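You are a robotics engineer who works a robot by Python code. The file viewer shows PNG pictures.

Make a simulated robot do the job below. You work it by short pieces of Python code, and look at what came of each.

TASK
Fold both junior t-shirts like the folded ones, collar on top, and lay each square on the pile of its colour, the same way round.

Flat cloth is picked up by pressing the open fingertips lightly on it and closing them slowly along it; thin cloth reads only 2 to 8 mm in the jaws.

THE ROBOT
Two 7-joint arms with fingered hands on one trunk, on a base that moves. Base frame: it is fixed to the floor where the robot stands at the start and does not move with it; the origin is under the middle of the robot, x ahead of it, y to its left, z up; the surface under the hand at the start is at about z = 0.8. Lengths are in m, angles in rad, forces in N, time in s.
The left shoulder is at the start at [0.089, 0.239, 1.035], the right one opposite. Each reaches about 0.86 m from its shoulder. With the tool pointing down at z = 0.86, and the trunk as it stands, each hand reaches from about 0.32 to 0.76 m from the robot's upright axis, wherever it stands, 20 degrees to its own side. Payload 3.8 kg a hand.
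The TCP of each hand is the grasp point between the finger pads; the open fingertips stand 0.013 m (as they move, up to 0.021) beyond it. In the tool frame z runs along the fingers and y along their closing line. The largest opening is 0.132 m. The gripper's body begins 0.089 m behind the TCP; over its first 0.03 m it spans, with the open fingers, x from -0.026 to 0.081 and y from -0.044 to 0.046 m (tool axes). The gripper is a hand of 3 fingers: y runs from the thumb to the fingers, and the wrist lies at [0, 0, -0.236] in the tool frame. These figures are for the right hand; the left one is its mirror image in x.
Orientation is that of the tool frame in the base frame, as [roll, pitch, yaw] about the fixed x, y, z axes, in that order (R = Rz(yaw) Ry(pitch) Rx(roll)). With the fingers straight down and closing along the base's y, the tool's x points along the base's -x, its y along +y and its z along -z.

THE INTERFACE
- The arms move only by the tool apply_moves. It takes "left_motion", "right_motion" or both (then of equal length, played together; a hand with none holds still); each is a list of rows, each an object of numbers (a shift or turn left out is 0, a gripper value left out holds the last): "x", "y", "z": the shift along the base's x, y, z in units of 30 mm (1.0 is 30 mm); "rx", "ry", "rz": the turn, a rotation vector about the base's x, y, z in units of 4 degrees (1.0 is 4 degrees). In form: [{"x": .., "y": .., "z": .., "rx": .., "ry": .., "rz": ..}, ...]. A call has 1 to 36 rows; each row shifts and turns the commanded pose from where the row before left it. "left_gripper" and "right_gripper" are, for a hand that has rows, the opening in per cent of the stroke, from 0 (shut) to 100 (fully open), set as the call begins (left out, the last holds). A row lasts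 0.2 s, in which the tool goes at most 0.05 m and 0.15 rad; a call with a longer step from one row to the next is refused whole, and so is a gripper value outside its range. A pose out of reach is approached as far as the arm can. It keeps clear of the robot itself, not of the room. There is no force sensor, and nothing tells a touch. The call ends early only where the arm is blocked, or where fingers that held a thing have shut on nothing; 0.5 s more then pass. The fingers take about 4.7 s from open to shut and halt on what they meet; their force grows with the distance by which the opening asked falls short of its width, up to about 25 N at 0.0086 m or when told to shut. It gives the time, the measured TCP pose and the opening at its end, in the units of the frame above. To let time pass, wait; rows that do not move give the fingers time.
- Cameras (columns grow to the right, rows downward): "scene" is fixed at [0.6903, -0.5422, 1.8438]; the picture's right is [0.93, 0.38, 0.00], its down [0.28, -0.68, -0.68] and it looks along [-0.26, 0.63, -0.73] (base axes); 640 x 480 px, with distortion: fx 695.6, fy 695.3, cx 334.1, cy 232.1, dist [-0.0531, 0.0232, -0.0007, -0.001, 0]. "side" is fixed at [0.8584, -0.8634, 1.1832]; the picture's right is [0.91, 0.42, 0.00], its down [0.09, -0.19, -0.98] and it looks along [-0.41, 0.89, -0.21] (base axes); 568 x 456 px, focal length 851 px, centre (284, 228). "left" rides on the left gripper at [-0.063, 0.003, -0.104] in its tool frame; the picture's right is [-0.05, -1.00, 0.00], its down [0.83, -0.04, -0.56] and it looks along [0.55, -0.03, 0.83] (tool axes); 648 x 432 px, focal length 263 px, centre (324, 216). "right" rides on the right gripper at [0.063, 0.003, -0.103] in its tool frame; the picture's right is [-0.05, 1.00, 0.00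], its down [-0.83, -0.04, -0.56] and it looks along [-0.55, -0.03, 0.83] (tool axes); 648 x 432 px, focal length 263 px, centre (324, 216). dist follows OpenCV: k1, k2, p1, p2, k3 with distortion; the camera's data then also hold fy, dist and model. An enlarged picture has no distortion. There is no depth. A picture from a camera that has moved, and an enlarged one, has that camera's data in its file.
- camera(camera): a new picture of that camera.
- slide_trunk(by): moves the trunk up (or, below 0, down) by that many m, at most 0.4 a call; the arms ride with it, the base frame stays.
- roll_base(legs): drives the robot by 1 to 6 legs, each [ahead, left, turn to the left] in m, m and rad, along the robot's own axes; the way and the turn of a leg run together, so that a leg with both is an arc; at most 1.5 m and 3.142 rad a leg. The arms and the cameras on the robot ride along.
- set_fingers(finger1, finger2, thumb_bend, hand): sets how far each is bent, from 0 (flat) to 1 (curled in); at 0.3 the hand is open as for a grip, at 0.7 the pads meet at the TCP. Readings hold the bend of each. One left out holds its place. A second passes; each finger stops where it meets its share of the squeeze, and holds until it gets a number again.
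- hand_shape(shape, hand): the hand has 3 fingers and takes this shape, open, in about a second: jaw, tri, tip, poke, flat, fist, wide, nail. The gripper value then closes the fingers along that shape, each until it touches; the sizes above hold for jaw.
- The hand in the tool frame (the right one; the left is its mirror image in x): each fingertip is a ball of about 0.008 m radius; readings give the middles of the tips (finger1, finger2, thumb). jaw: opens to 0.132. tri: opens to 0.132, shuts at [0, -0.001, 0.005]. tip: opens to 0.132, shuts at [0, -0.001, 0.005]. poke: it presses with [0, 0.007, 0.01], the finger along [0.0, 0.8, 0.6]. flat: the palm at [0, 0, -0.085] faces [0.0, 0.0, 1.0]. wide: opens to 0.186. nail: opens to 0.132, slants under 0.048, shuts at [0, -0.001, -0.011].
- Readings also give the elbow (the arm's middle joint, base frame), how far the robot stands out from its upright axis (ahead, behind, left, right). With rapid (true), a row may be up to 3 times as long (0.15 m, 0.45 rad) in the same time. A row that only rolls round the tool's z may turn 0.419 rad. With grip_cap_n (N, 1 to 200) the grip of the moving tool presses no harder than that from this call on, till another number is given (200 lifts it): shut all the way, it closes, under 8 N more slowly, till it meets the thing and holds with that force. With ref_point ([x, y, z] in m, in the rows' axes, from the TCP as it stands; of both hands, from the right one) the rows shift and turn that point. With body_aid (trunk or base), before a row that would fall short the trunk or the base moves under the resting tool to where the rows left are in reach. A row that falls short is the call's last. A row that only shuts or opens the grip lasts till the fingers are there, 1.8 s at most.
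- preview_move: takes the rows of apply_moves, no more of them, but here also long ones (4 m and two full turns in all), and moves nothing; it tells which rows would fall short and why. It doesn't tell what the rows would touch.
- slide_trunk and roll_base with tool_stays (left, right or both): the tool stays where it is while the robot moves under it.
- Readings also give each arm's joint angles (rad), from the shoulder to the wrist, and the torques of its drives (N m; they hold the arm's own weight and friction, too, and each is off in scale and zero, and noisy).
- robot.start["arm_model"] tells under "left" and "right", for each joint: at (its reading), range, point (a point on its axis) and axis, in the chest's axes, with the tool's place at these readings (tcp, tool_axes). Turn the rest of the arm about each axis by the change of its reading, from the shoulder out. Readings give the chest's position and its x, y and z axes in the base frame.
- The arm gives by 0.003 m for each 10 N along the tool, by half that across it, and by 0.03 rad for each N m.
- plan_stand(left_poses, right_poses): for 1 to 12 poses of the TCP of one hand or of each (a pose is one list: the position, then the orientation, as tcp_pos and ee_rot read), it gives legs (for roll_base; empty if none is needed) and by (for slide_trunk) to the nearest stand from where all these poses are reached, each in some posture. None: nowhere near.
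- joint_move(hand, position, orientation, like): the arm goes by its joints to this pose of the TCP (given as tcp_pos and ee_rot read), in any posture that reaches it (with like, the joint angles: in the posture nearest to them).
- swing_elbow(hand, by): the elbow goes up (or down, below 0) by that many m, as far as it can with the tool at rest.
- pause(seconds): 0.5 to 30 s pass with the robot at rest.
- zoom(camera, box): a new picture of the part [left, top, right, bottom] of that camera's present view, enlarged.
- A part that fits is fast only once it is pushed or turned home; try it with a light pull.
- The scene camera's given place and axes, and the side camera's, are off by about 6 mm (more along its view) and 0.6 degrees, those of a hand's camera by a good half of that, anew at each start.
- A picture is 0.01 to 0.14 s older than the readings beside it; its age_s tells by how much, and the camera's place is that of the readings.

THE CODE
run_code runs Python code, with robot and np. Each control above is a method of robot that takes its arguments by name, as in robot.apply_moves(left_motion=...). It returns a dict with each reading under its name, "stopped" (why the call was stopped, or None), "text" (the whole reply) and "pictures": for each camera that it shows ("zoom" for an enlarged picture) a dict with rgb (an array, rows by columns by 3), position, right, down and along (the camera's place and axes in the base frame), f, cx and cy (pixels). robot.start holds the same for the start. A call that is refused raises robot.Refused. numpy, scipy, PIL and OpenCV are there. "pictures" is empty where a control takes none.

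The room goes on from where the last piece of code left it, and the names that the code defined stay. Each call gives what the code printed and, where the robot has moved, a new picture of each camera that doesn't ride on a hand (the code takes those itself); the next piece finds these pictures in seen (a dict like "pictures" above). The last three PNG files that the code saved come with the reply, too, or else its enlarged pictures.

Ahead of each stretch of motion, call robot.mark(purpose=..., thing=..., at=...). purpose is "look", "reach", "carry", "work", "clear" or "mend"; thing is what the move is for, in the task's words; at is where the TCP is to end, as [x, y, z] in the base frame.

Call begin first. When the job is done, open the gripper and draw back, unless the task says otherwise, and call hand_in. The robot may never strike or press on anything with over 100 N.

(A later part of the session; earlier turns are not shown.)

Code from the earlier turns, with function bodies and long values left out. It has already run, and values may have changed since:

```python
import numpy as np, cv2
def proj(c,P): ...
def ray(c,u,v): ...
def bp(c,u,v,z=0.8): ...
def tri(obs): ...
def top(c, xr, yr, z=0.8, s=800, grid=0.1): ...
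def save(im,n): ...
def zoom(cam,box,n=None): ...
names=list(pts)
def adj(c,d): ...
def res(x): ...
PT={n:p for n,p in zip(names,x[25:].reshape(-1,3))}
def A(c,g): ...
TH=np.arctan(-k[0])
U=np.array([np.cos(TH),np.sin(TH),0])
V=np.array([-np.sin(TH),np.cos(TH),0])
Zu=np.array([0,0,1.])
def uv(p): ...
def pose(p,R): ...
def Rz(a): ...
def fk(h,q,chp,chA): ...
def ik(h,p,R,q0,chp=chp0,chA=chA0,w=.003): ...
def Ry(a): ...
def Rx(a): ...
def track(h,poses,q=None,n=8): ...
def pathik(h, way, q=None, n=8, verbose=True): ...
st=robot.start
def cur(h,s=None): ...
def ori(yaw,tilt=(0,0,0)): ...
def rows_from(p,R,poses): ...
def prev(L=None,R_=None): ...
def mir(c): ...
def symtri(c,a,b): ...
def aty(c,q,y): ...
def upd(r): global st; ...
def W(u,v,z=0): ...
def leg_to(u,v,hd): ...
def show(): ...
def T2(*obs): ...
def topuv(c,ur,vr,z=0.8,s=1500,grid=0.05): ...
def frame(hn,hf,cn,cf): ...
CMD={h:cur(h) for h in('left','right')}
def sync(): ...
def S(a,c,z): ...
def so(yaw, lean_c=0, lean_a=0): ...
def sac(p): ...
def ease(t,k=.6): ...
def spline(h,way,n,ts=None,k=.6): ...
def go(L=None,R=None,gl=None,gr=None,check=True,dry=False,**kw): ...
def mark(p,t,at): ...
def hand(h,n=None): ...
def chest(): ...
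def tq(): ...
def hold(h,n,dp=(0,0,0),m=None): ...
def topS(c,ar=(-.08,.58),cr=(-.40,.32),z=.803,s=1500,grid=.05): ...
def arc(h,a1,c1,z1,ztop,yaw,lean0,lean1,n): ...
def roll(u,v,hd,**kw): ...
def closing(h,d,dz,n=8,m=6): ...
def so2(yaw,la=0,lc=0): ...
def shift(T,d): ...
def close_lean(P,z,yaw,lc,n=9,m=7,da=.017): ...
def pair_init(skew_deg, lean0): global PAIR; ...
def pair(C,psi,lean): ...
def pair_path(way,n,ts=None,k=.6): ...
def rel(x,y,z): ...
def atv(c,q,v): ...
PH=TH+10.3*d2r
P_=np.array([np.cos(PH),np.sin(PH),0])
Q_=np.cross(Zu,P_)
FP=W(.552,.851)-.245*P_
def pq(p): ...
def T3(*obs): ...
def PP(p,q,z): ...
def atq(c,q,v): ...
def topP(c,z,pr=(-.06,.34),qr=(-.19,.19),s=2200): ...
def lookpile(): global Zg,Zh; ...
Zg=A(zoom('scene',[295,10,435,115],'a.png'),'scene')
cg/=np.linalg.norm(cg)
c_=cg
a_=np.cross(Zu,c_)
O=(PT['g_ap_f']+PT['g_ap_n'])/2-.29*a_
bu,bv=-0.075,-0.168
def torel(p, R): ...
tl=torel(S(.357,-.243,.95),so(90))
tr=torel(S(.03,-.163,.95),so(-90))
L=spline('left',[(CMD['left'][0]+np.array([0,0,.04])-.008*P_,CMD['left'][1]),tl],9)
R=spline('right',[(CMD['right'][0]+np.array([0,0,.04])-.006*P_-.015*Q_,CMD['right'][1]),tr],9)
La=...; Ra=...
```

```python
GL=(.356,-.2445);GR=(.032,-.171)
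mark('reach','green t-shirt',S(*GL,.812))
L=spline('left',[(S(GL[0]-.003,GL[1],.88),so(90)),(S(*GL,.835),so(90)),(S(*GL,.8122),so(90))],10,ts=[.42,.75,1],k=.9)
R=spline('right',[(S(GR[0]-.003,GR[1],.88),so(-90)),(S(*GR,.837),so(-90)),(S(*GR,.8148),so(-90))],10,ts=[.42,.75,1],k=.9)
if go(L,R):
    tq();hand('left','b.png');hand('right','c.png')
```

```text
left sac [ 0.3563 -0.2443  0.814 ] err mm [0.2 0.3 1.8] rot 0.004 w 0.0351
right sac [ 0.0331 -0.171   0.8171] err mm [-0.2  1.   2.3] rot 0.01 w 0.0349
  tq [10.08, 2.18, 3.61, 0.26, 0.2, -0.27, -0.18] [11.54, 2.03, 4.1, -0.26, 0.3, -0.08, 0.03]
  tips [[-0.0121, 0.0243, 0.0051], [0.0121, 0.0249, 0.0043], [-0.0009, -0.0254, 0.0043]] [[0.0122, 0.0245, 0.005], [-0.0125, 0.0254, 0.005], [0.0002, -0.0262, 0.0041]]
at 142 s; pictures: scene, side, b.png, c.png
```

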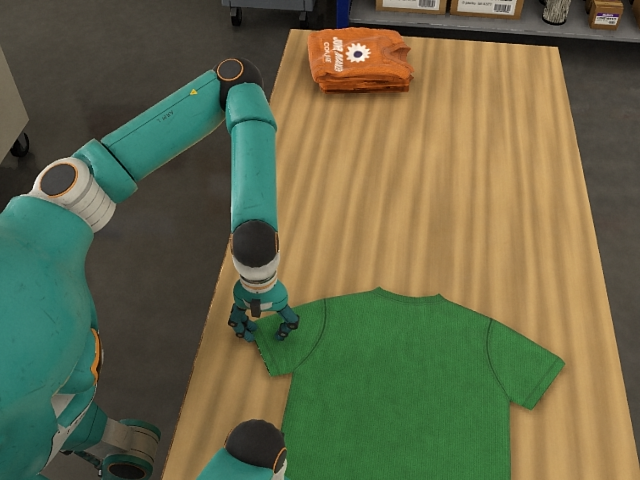

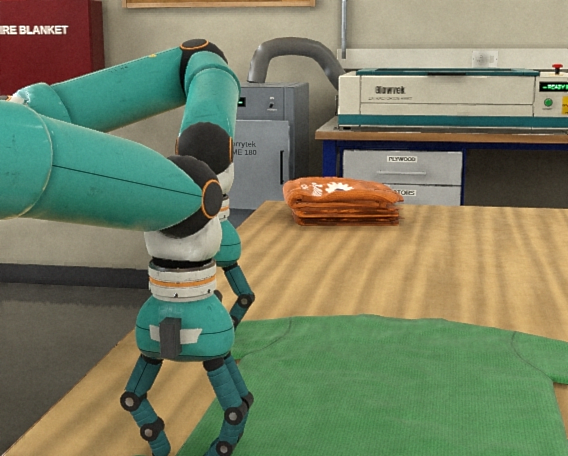

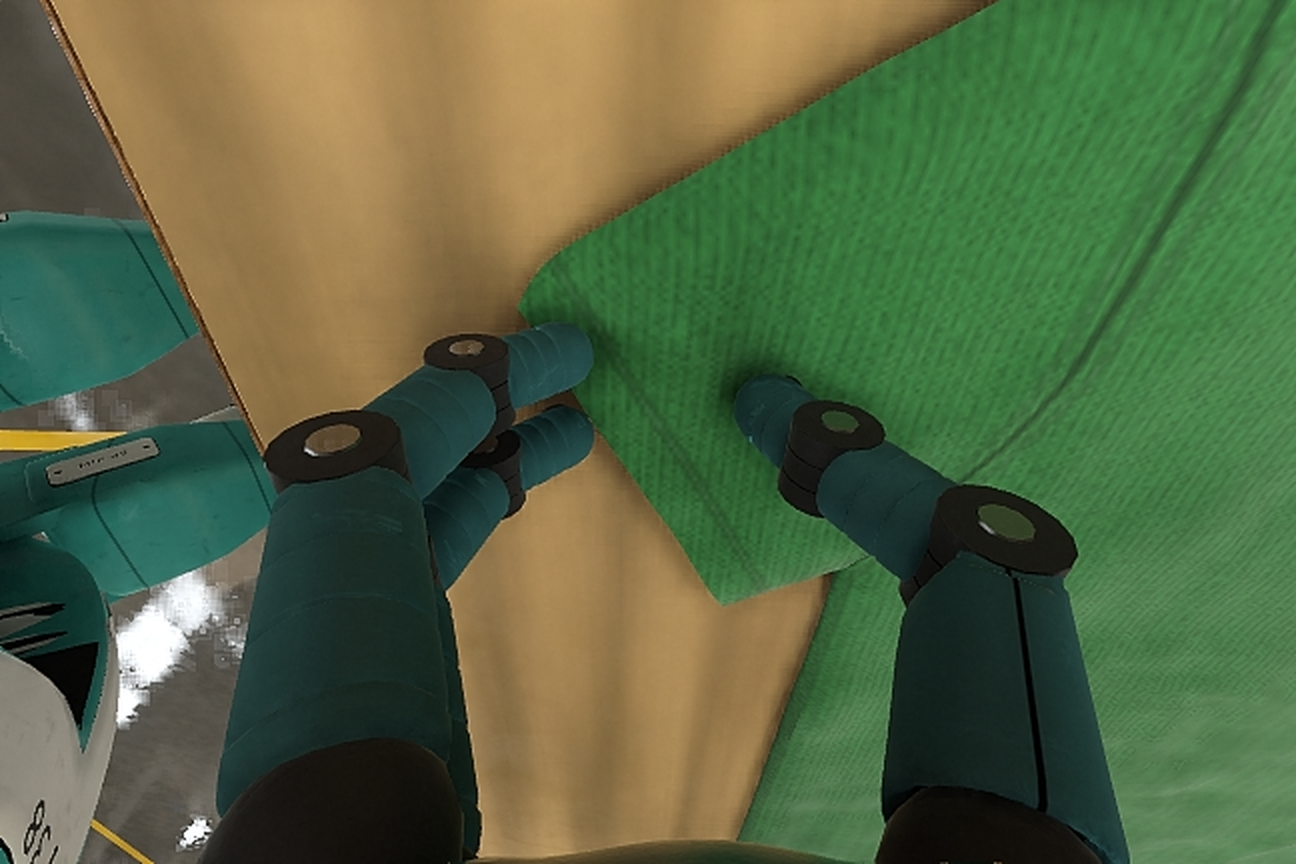

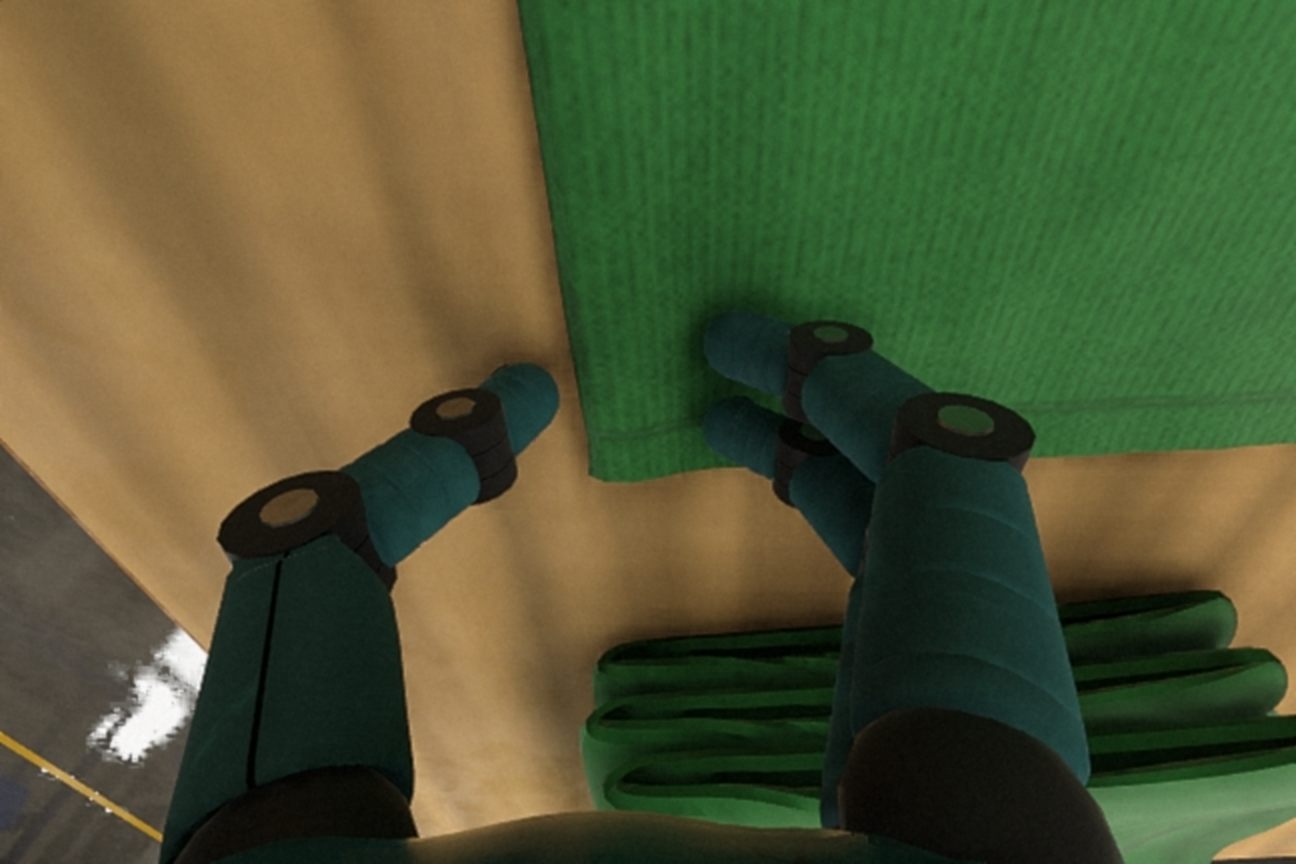

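```python
mark('work','green t-shirt',S(GL[0],GL[1]-.072,.838))
go(hold('left',8,(0,0,-.0008),1),hold('right',8),0,0);tq()
hand('left','b.png');hand('right','c.png');
```

```text
left sac [ 0.356  -0.2435  0.8144] err mm [1.  0.2 3. ] rot 0.006 w 0.0
right sac [ 0.0333 -0.1713  0.8176] err mm [-0.6  1.2  2.8] rot 0.006 w 0.0
  tq [8.85, 2.11, 2.86, 0.0, 0.32, 0.02, -0.17] [11.02, 1.63, 3.93, -0.62, 0.09, 0.04, 0.06]
  tips [[-0.0117, 0.0036, 0.005], [0.0127, 0.0034, 0.0056], [0.0004, -0.009, 0.0042]] [[0.0121, 0.0066, 0.0059], [-0.0119, 0.0048, 0.0048], [-0.0005, -0.0064, 0.0049]]
at 146 s; pictures: scene, side, b.png, c.png
```

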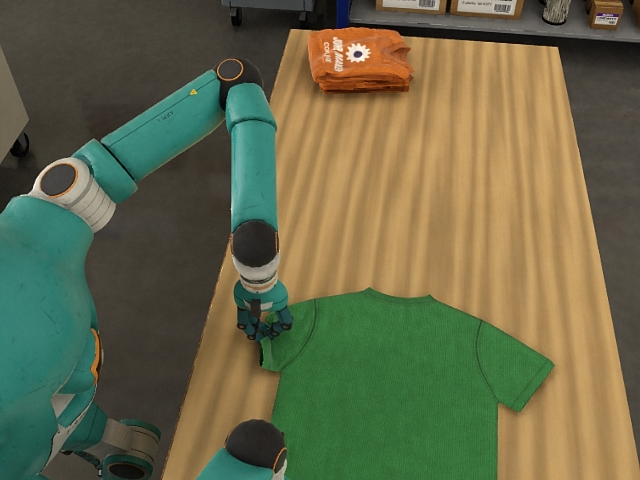

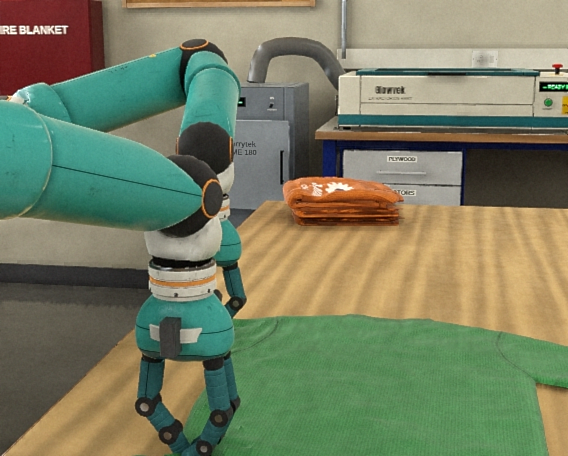

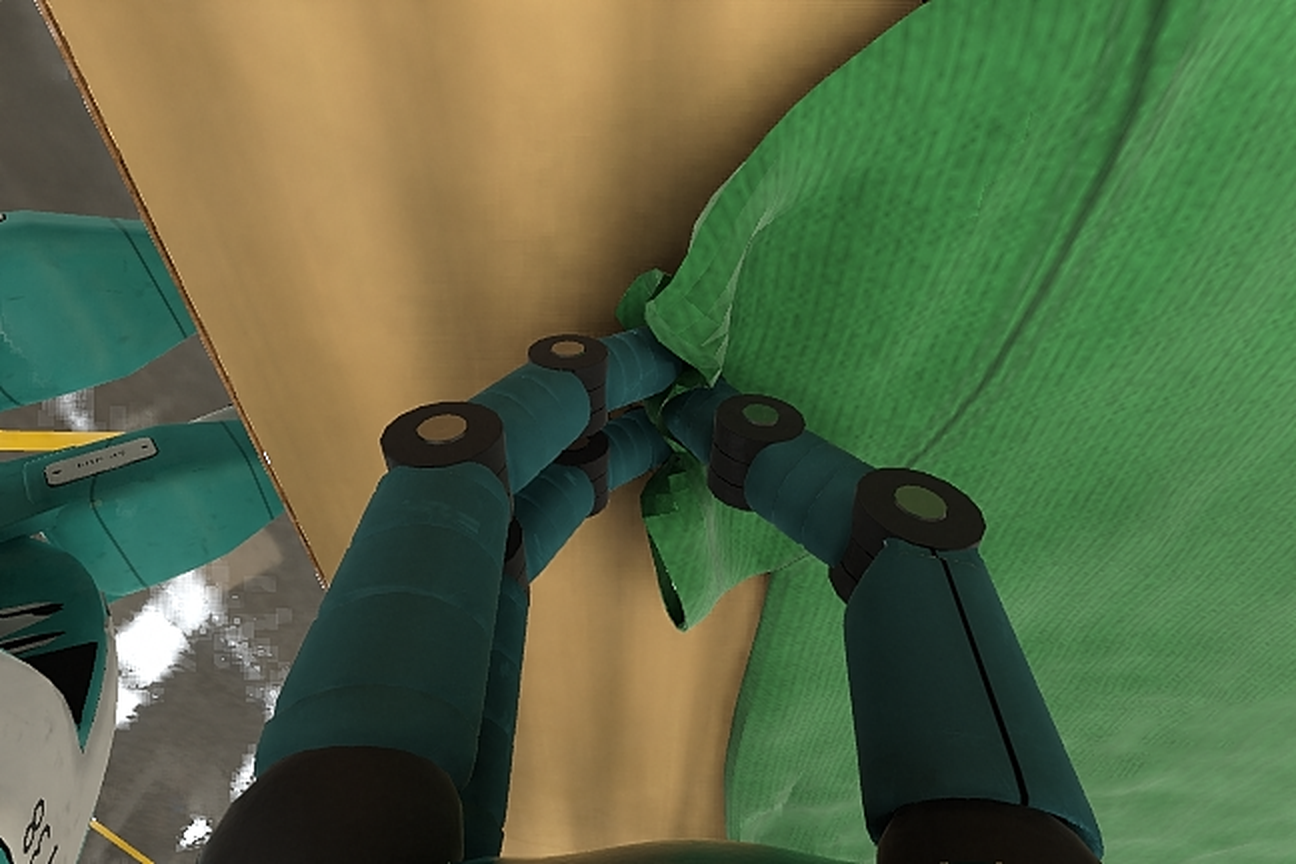

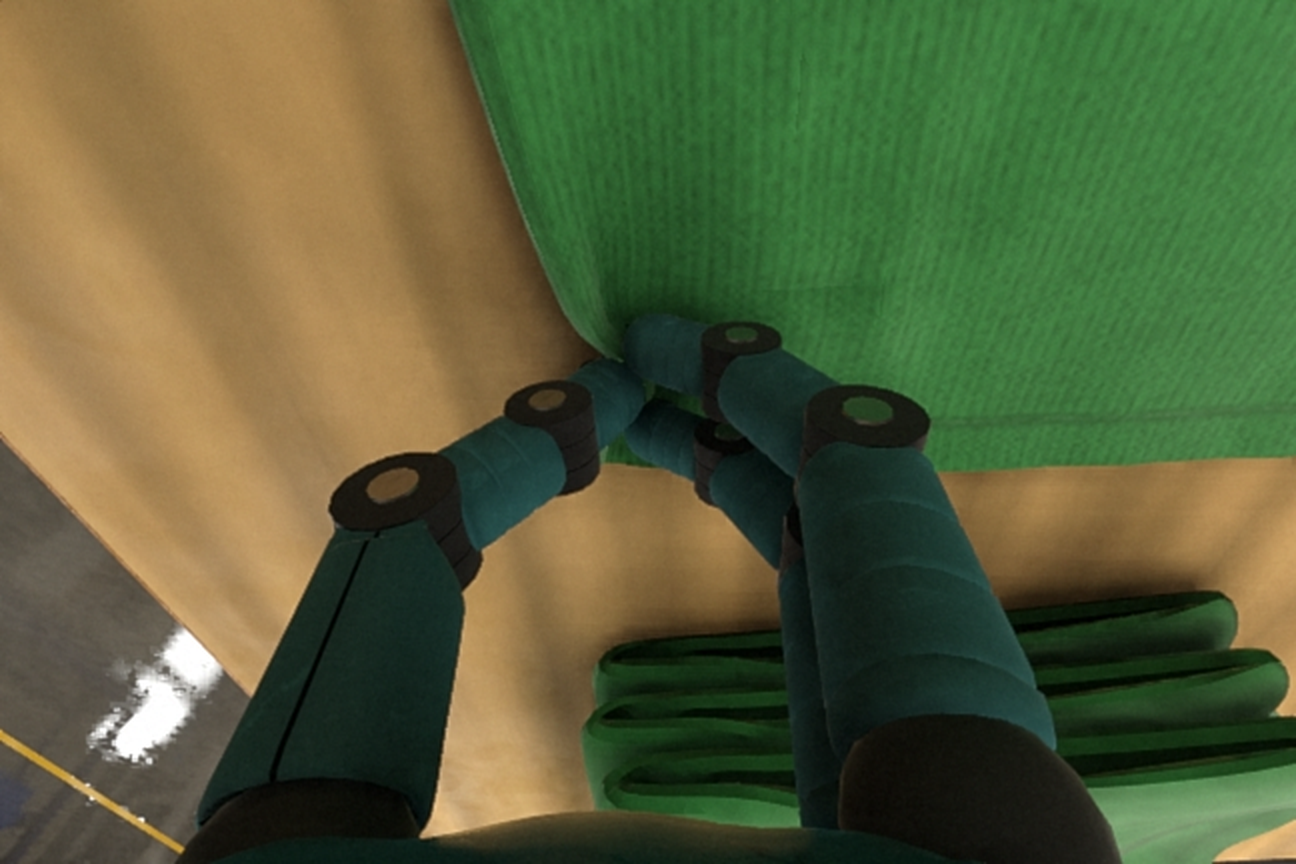

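```python
L=spline('left',[(S(GL[0]+.001,GL[1]-.012,.828),so(90,2)),(S(GL[0]+.005,GL[1]-.072,.838),so(90,8))],9,ts=[.3,1])
R=spline('right',[(S(GR[0]+.001,GR[1]-.012,.828),so(-90,2)),(S(GR[0]+.005,GR[1]-.072,.833),so(-90,8))],9,ts=[.3,1])
def lookg(cr=(-.3,.32),z=.803):
    global Zg
    Zg=A(zoom('scene',[200,210,560,480]),'scene');save(topS(Zg,cr=cr,z=z),'a.png')
if go(L,R):
    lookg((-.4,.25));Lb=hand('left','b.png');Rb=hand('right','c.png')
```

```text
left sac [ 0.3616 -0.3168  0.8379] err mm [-0.4  0.5 -0.1] rot 0.005 w 0.0
right sac [ 0.0374 -0.2434  0.8333] err mm [-0.4  0.3  0.3] rot 0.005 w 0.0
at 148 s; pictures: scene, side, a.png, b.png, c.png
```

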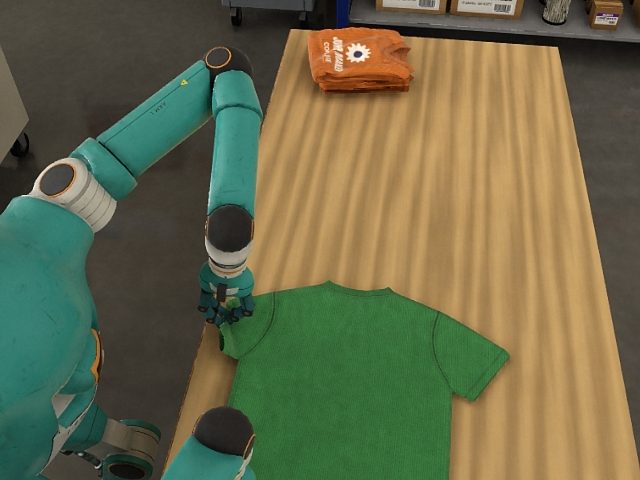

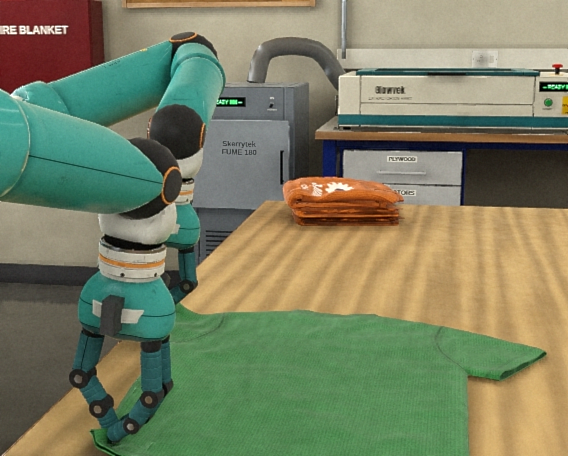

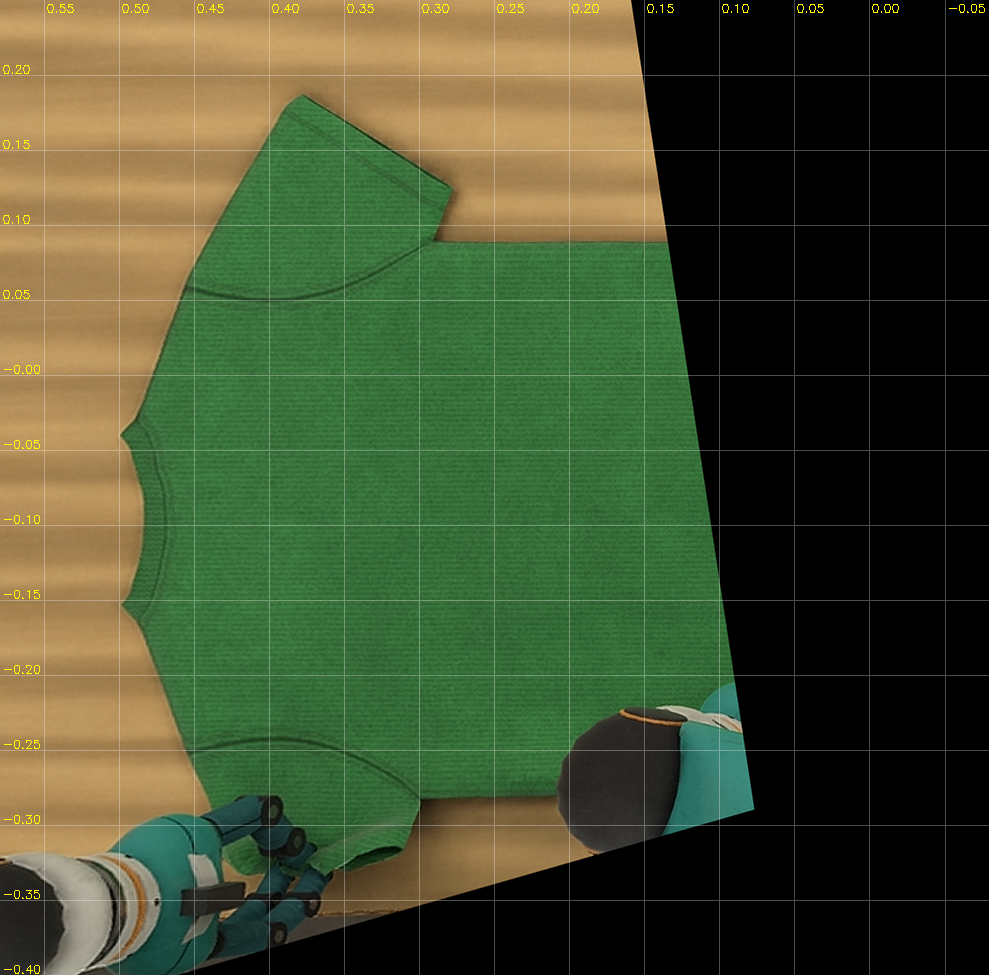

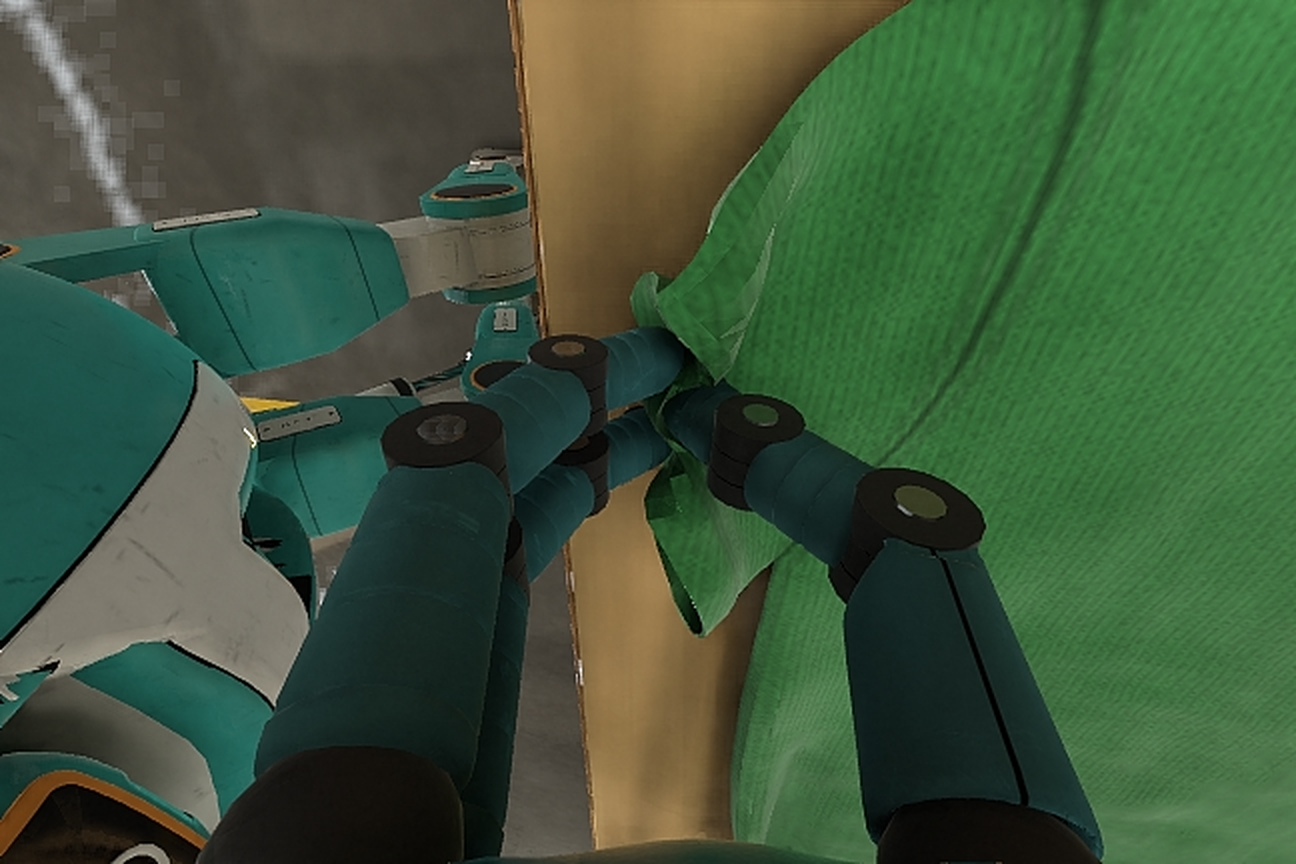

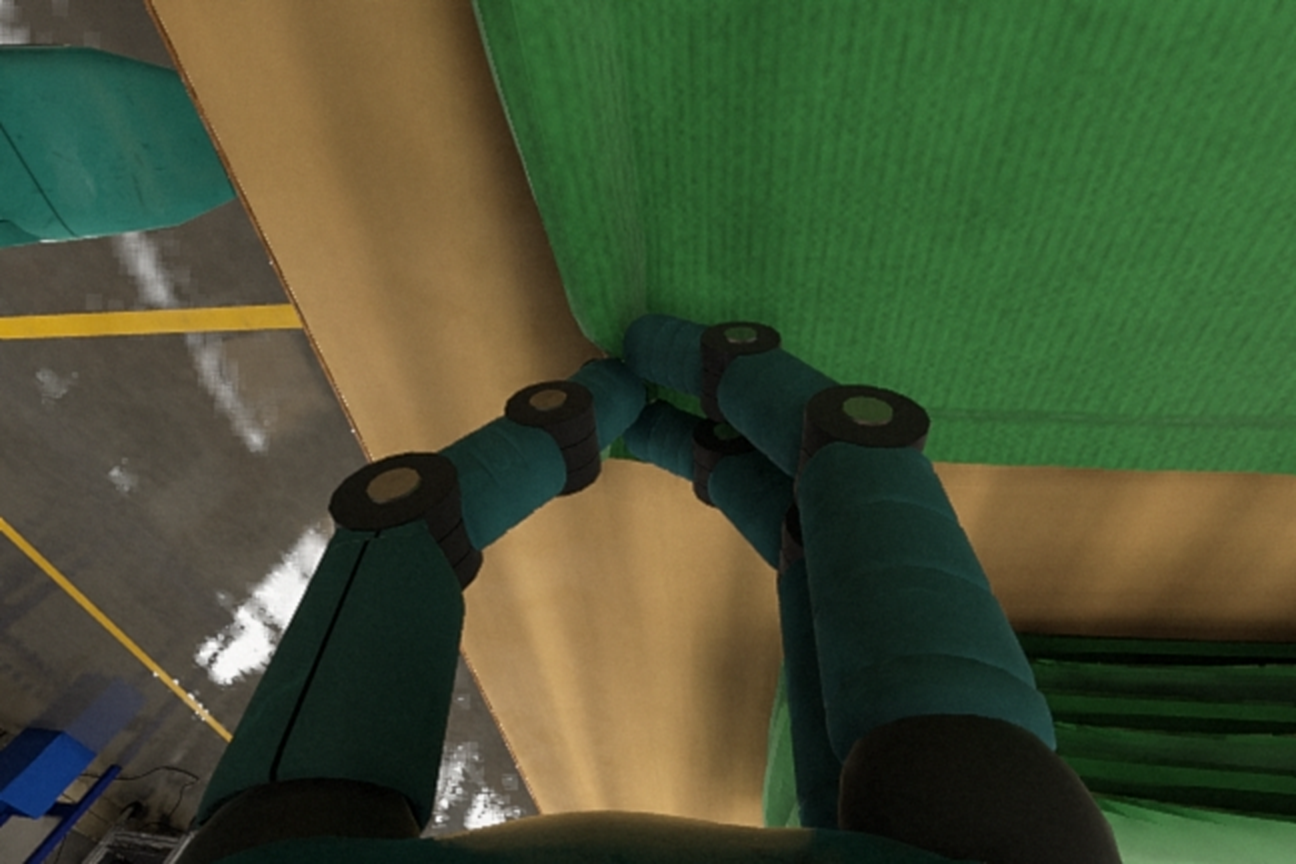

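```python
O=O-0.096*c_+0.002*a_
ts=[.23,.48,.74,1]
L=spline('left',[(S(.359,-.178,.897),so(90,10)),(S(.359,-.113,.938),so(90,14)),(S(.359,-.050,.885),so(90,24)),(S(.359,.013,.830),so(90,35))],20,ts=ts,k=.6)
R=spline('right',[(S(.035,-.125,.852),so(-90,16)),(S(.035,-.097,.863),so(-90,28)),(S(.035,-.068,.847),so(-90,40)),(S(.035,-.042,.831),so(-90,50))],20,ts=ts,k=.6)
mark('work','green t-shirt',L[-1][0])
if go(L,R):
    lookg((-.2,.32),.81);Lb=hand('left','b.png');Rb=hand('right','c.png')
```

```text
left sac [0.3592 0.0125 0.8297] err mm [-0.5  0.1 -0.3] rot 0.005 w 0.0
right sac [ 0.036  -0.0421  0.8309] err mm [-0.3  1.  -0.1] rot 0.009 w 0.0
at 153 s; pictures: scene, side, a.png, b.png, c.png
```

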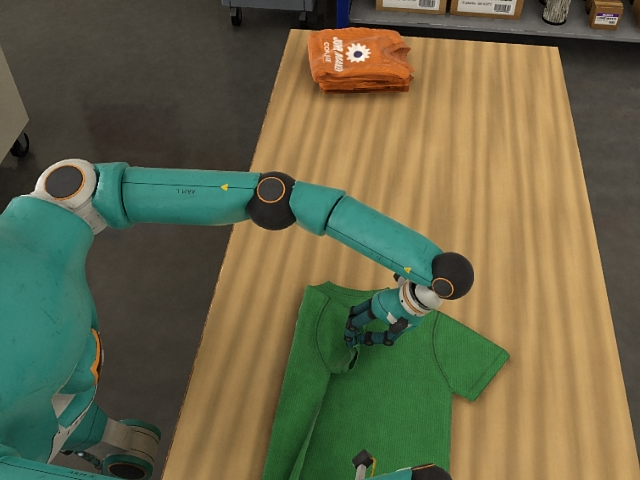

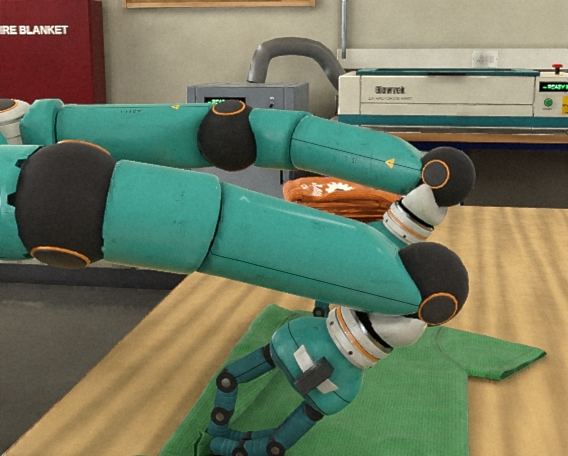

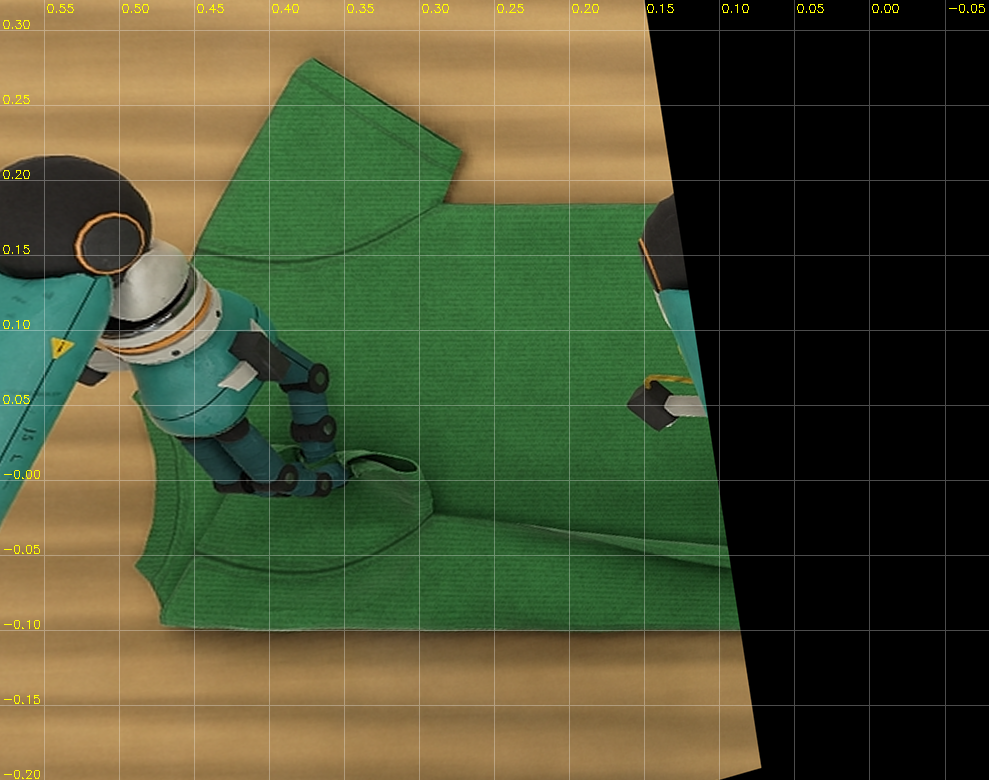

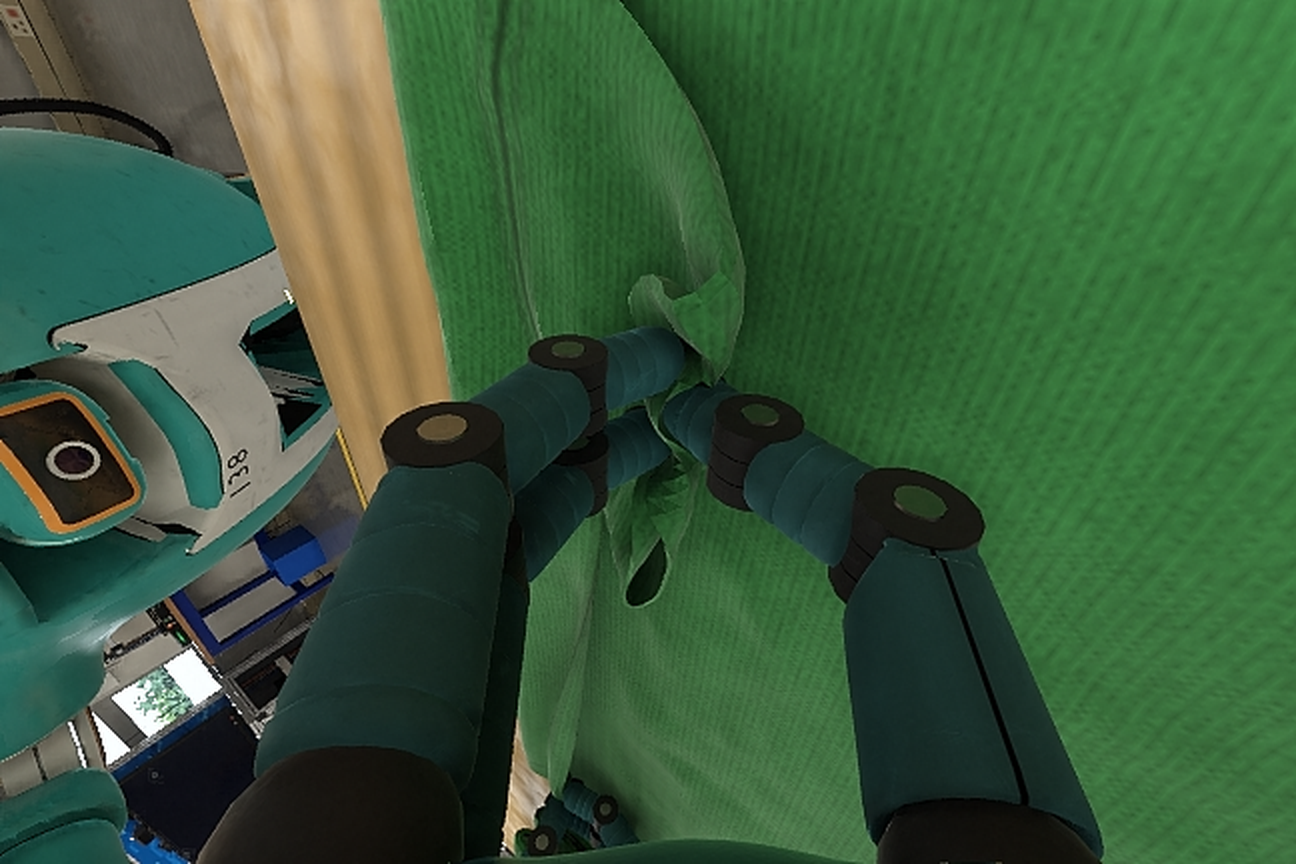

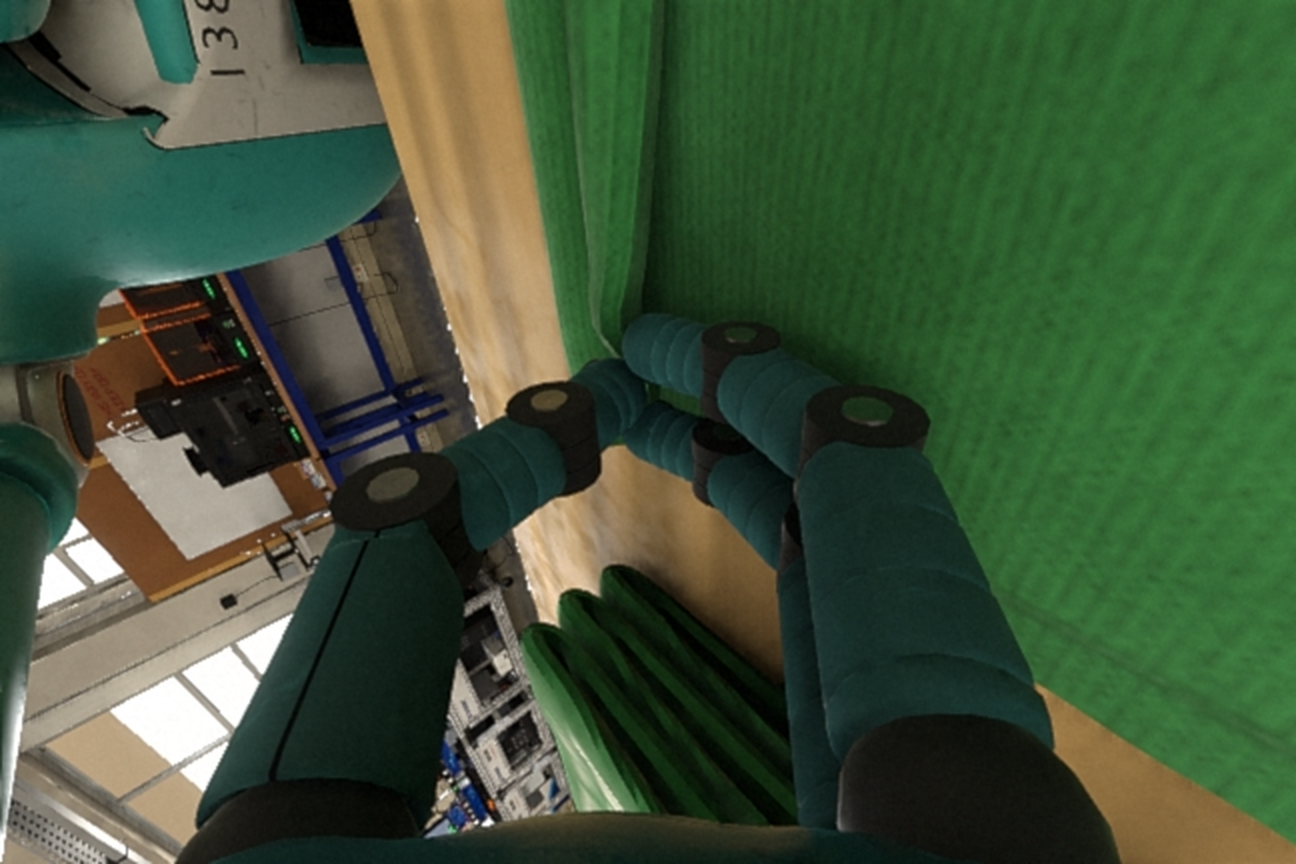

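```python
go(spline('left',[(S(.359,.022,.829),so(90,35))],2),spline('right',[(S(.035,-.037,.831),so(-90,50))],2))
ts=[.27,.55,.78,1]
L=spline('left',[(S(.360,.030,.833),so(90,31)),(S(.364,.075,.833),so(90,15)),(S(.366,.115,.831),so(90,3)),(S(.360,.152,.845),so(90,0))],16,ts=ts,k=.4)
R=spline('right',[(S(.035,-.029,.840),so(-90,39)),(S(.032,.008,.838),so(-90,13)),(S(.032,.040,.836),so(-90,0)),(S(.034,.072,.845),so(-90,0))],16,ts=ts,k=.4)
mark('reach','green t-shirt',S(.358,.26,.815))
if go(L,R,26,26):
    lookg((-.2,.32),.81);Lb=hand('left','b.png');Rb=hand('right','c.png')
```

```text
left sac [0.3595 0.0213 0.8281] err mm [-0.8  0.3 -0.9] rot 0.004 w 0.0
right sac [ 0.036  -0.0368  0.8311] err mm [-0.1  1.   0.1] rot 0.009 w 0.0
left sac [0.3603 0.1519 0.8446] err mm [-0.2  0.3 -0.4] rot 0.006 w 0.0335
right sac [0.035  0.0716 0.8449] err mm [-0.6  0.9 -0.1] rot 0.004 w 0.0356
at 158 s; pictures: scene, side, a.png, b.png, c.png
```

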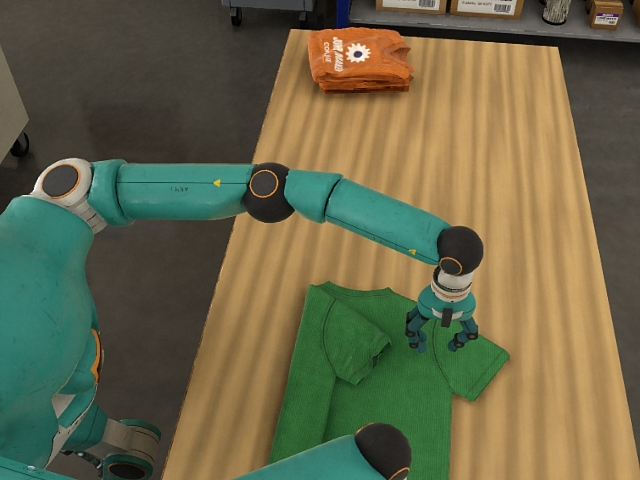

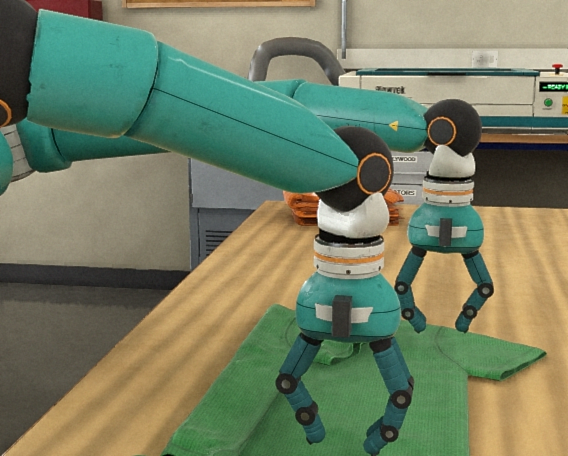

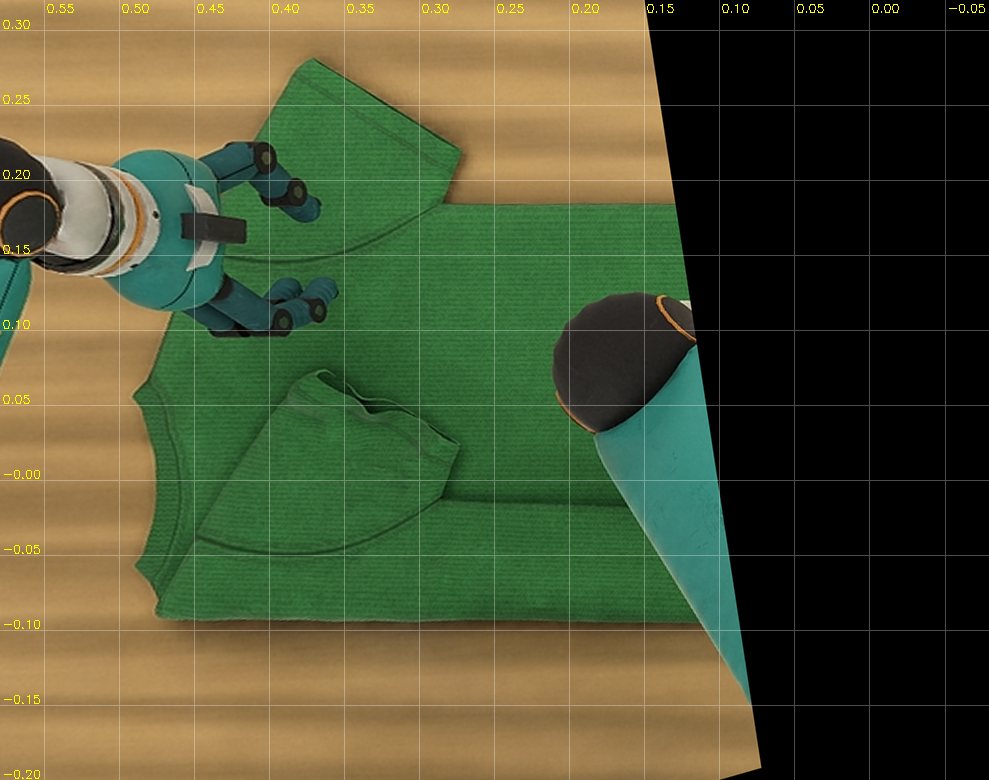

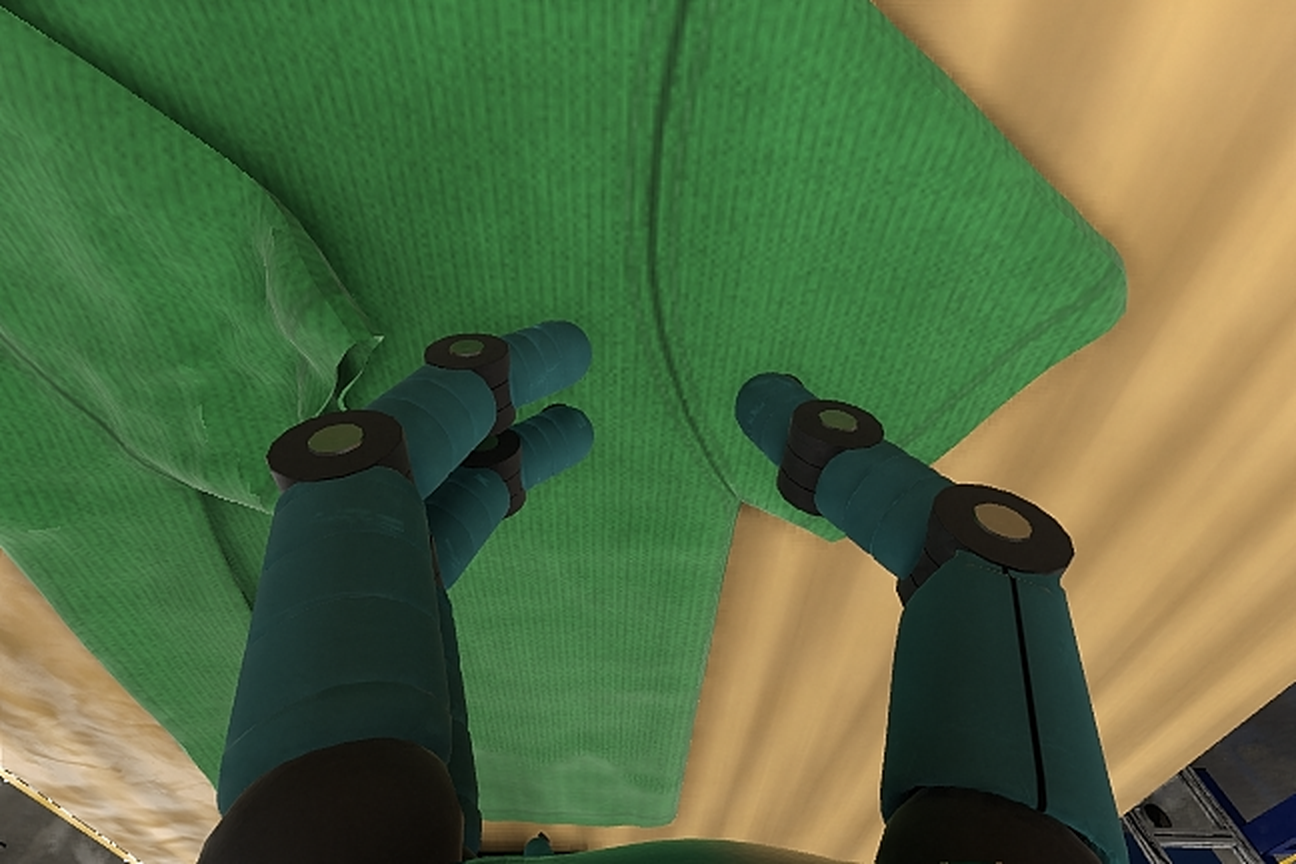

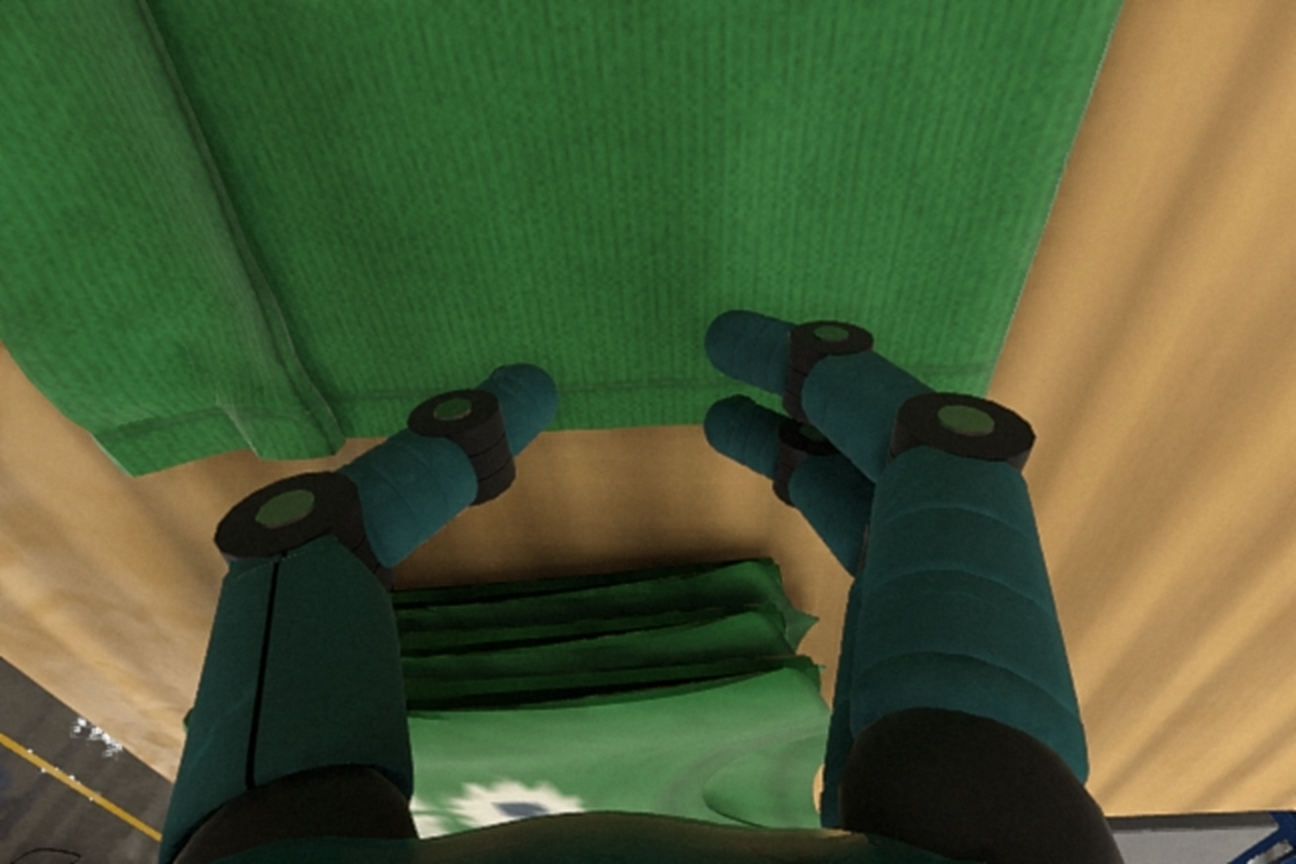

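```python
show()
mark('reach','green t-shirt',S(.358,.26,.815))
x,y,hd=st['robot x, y, heading'];b=np.array([x,y,0])+.106*c_
roll(b@U,b@V,hd)
for h in CMD: print(h,sac(CMD[h][0]))
Lc=hand('left','b.png');Rc=hand('right','c.png')
```

```text
t 157.9 base uv [-0.0732 -0.1884] hd -0.5 chest [0.0229, -0.1879, 1.0427]
left uv [ 0.6299 -0.0227  0.8446] w 0.0335 q [2.203, 0.597, -1.826, 0.517, -1.073, 1.494, 0.314] tips [[-0.0118, 0.0254, 0.0049], [0.0119, 0.0249, 0.0056], [0.0002, -0.0272, 0.0047]]
right uv [ 0.5381 -0.345   0.8449] w 0.0356 q [2.442, 0.878, -2.08, 1.311, -0.984, 1.206, -2.409] tips [[0.0125, 0.0259, 0.0049], [-0.0118, 0.0261, 0.0047], [0.0004, -0.0266, 0.0036]]
t 159.6 base uv [ 0.0302 -0.1912] hd -0.3 chest [0.1257, -0.163, 1.0427]
left uv [ 0.7347 -0.0226  0.8452] w 0.0335 q [2.203, 0.595, -1.826, 0.513, -1.075, 1.496, 0.312] tips [[-0.0118, 0.0254, 0.0049], [0.0119, 0.0249, 0.0056], [0.0002, -0.0272, 0.0047]]
right uv [ 0.6445 -0.3453  0.8453] w 0.0356 q [2.443, 0.878, -2.08, 1.311, -0.984, 1.206, -2.407] tips [[0.0125, 0.0259, 0.0049], [-0.0118, 0.0261, 0.0047], [0.0004, -0.0266, 0.0036]]
left [0.3642 0.2566 0.8452]
right [0.0384 0.178  0.8453]
at 160 s; pictures: scene, side, b.png, c.png
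```

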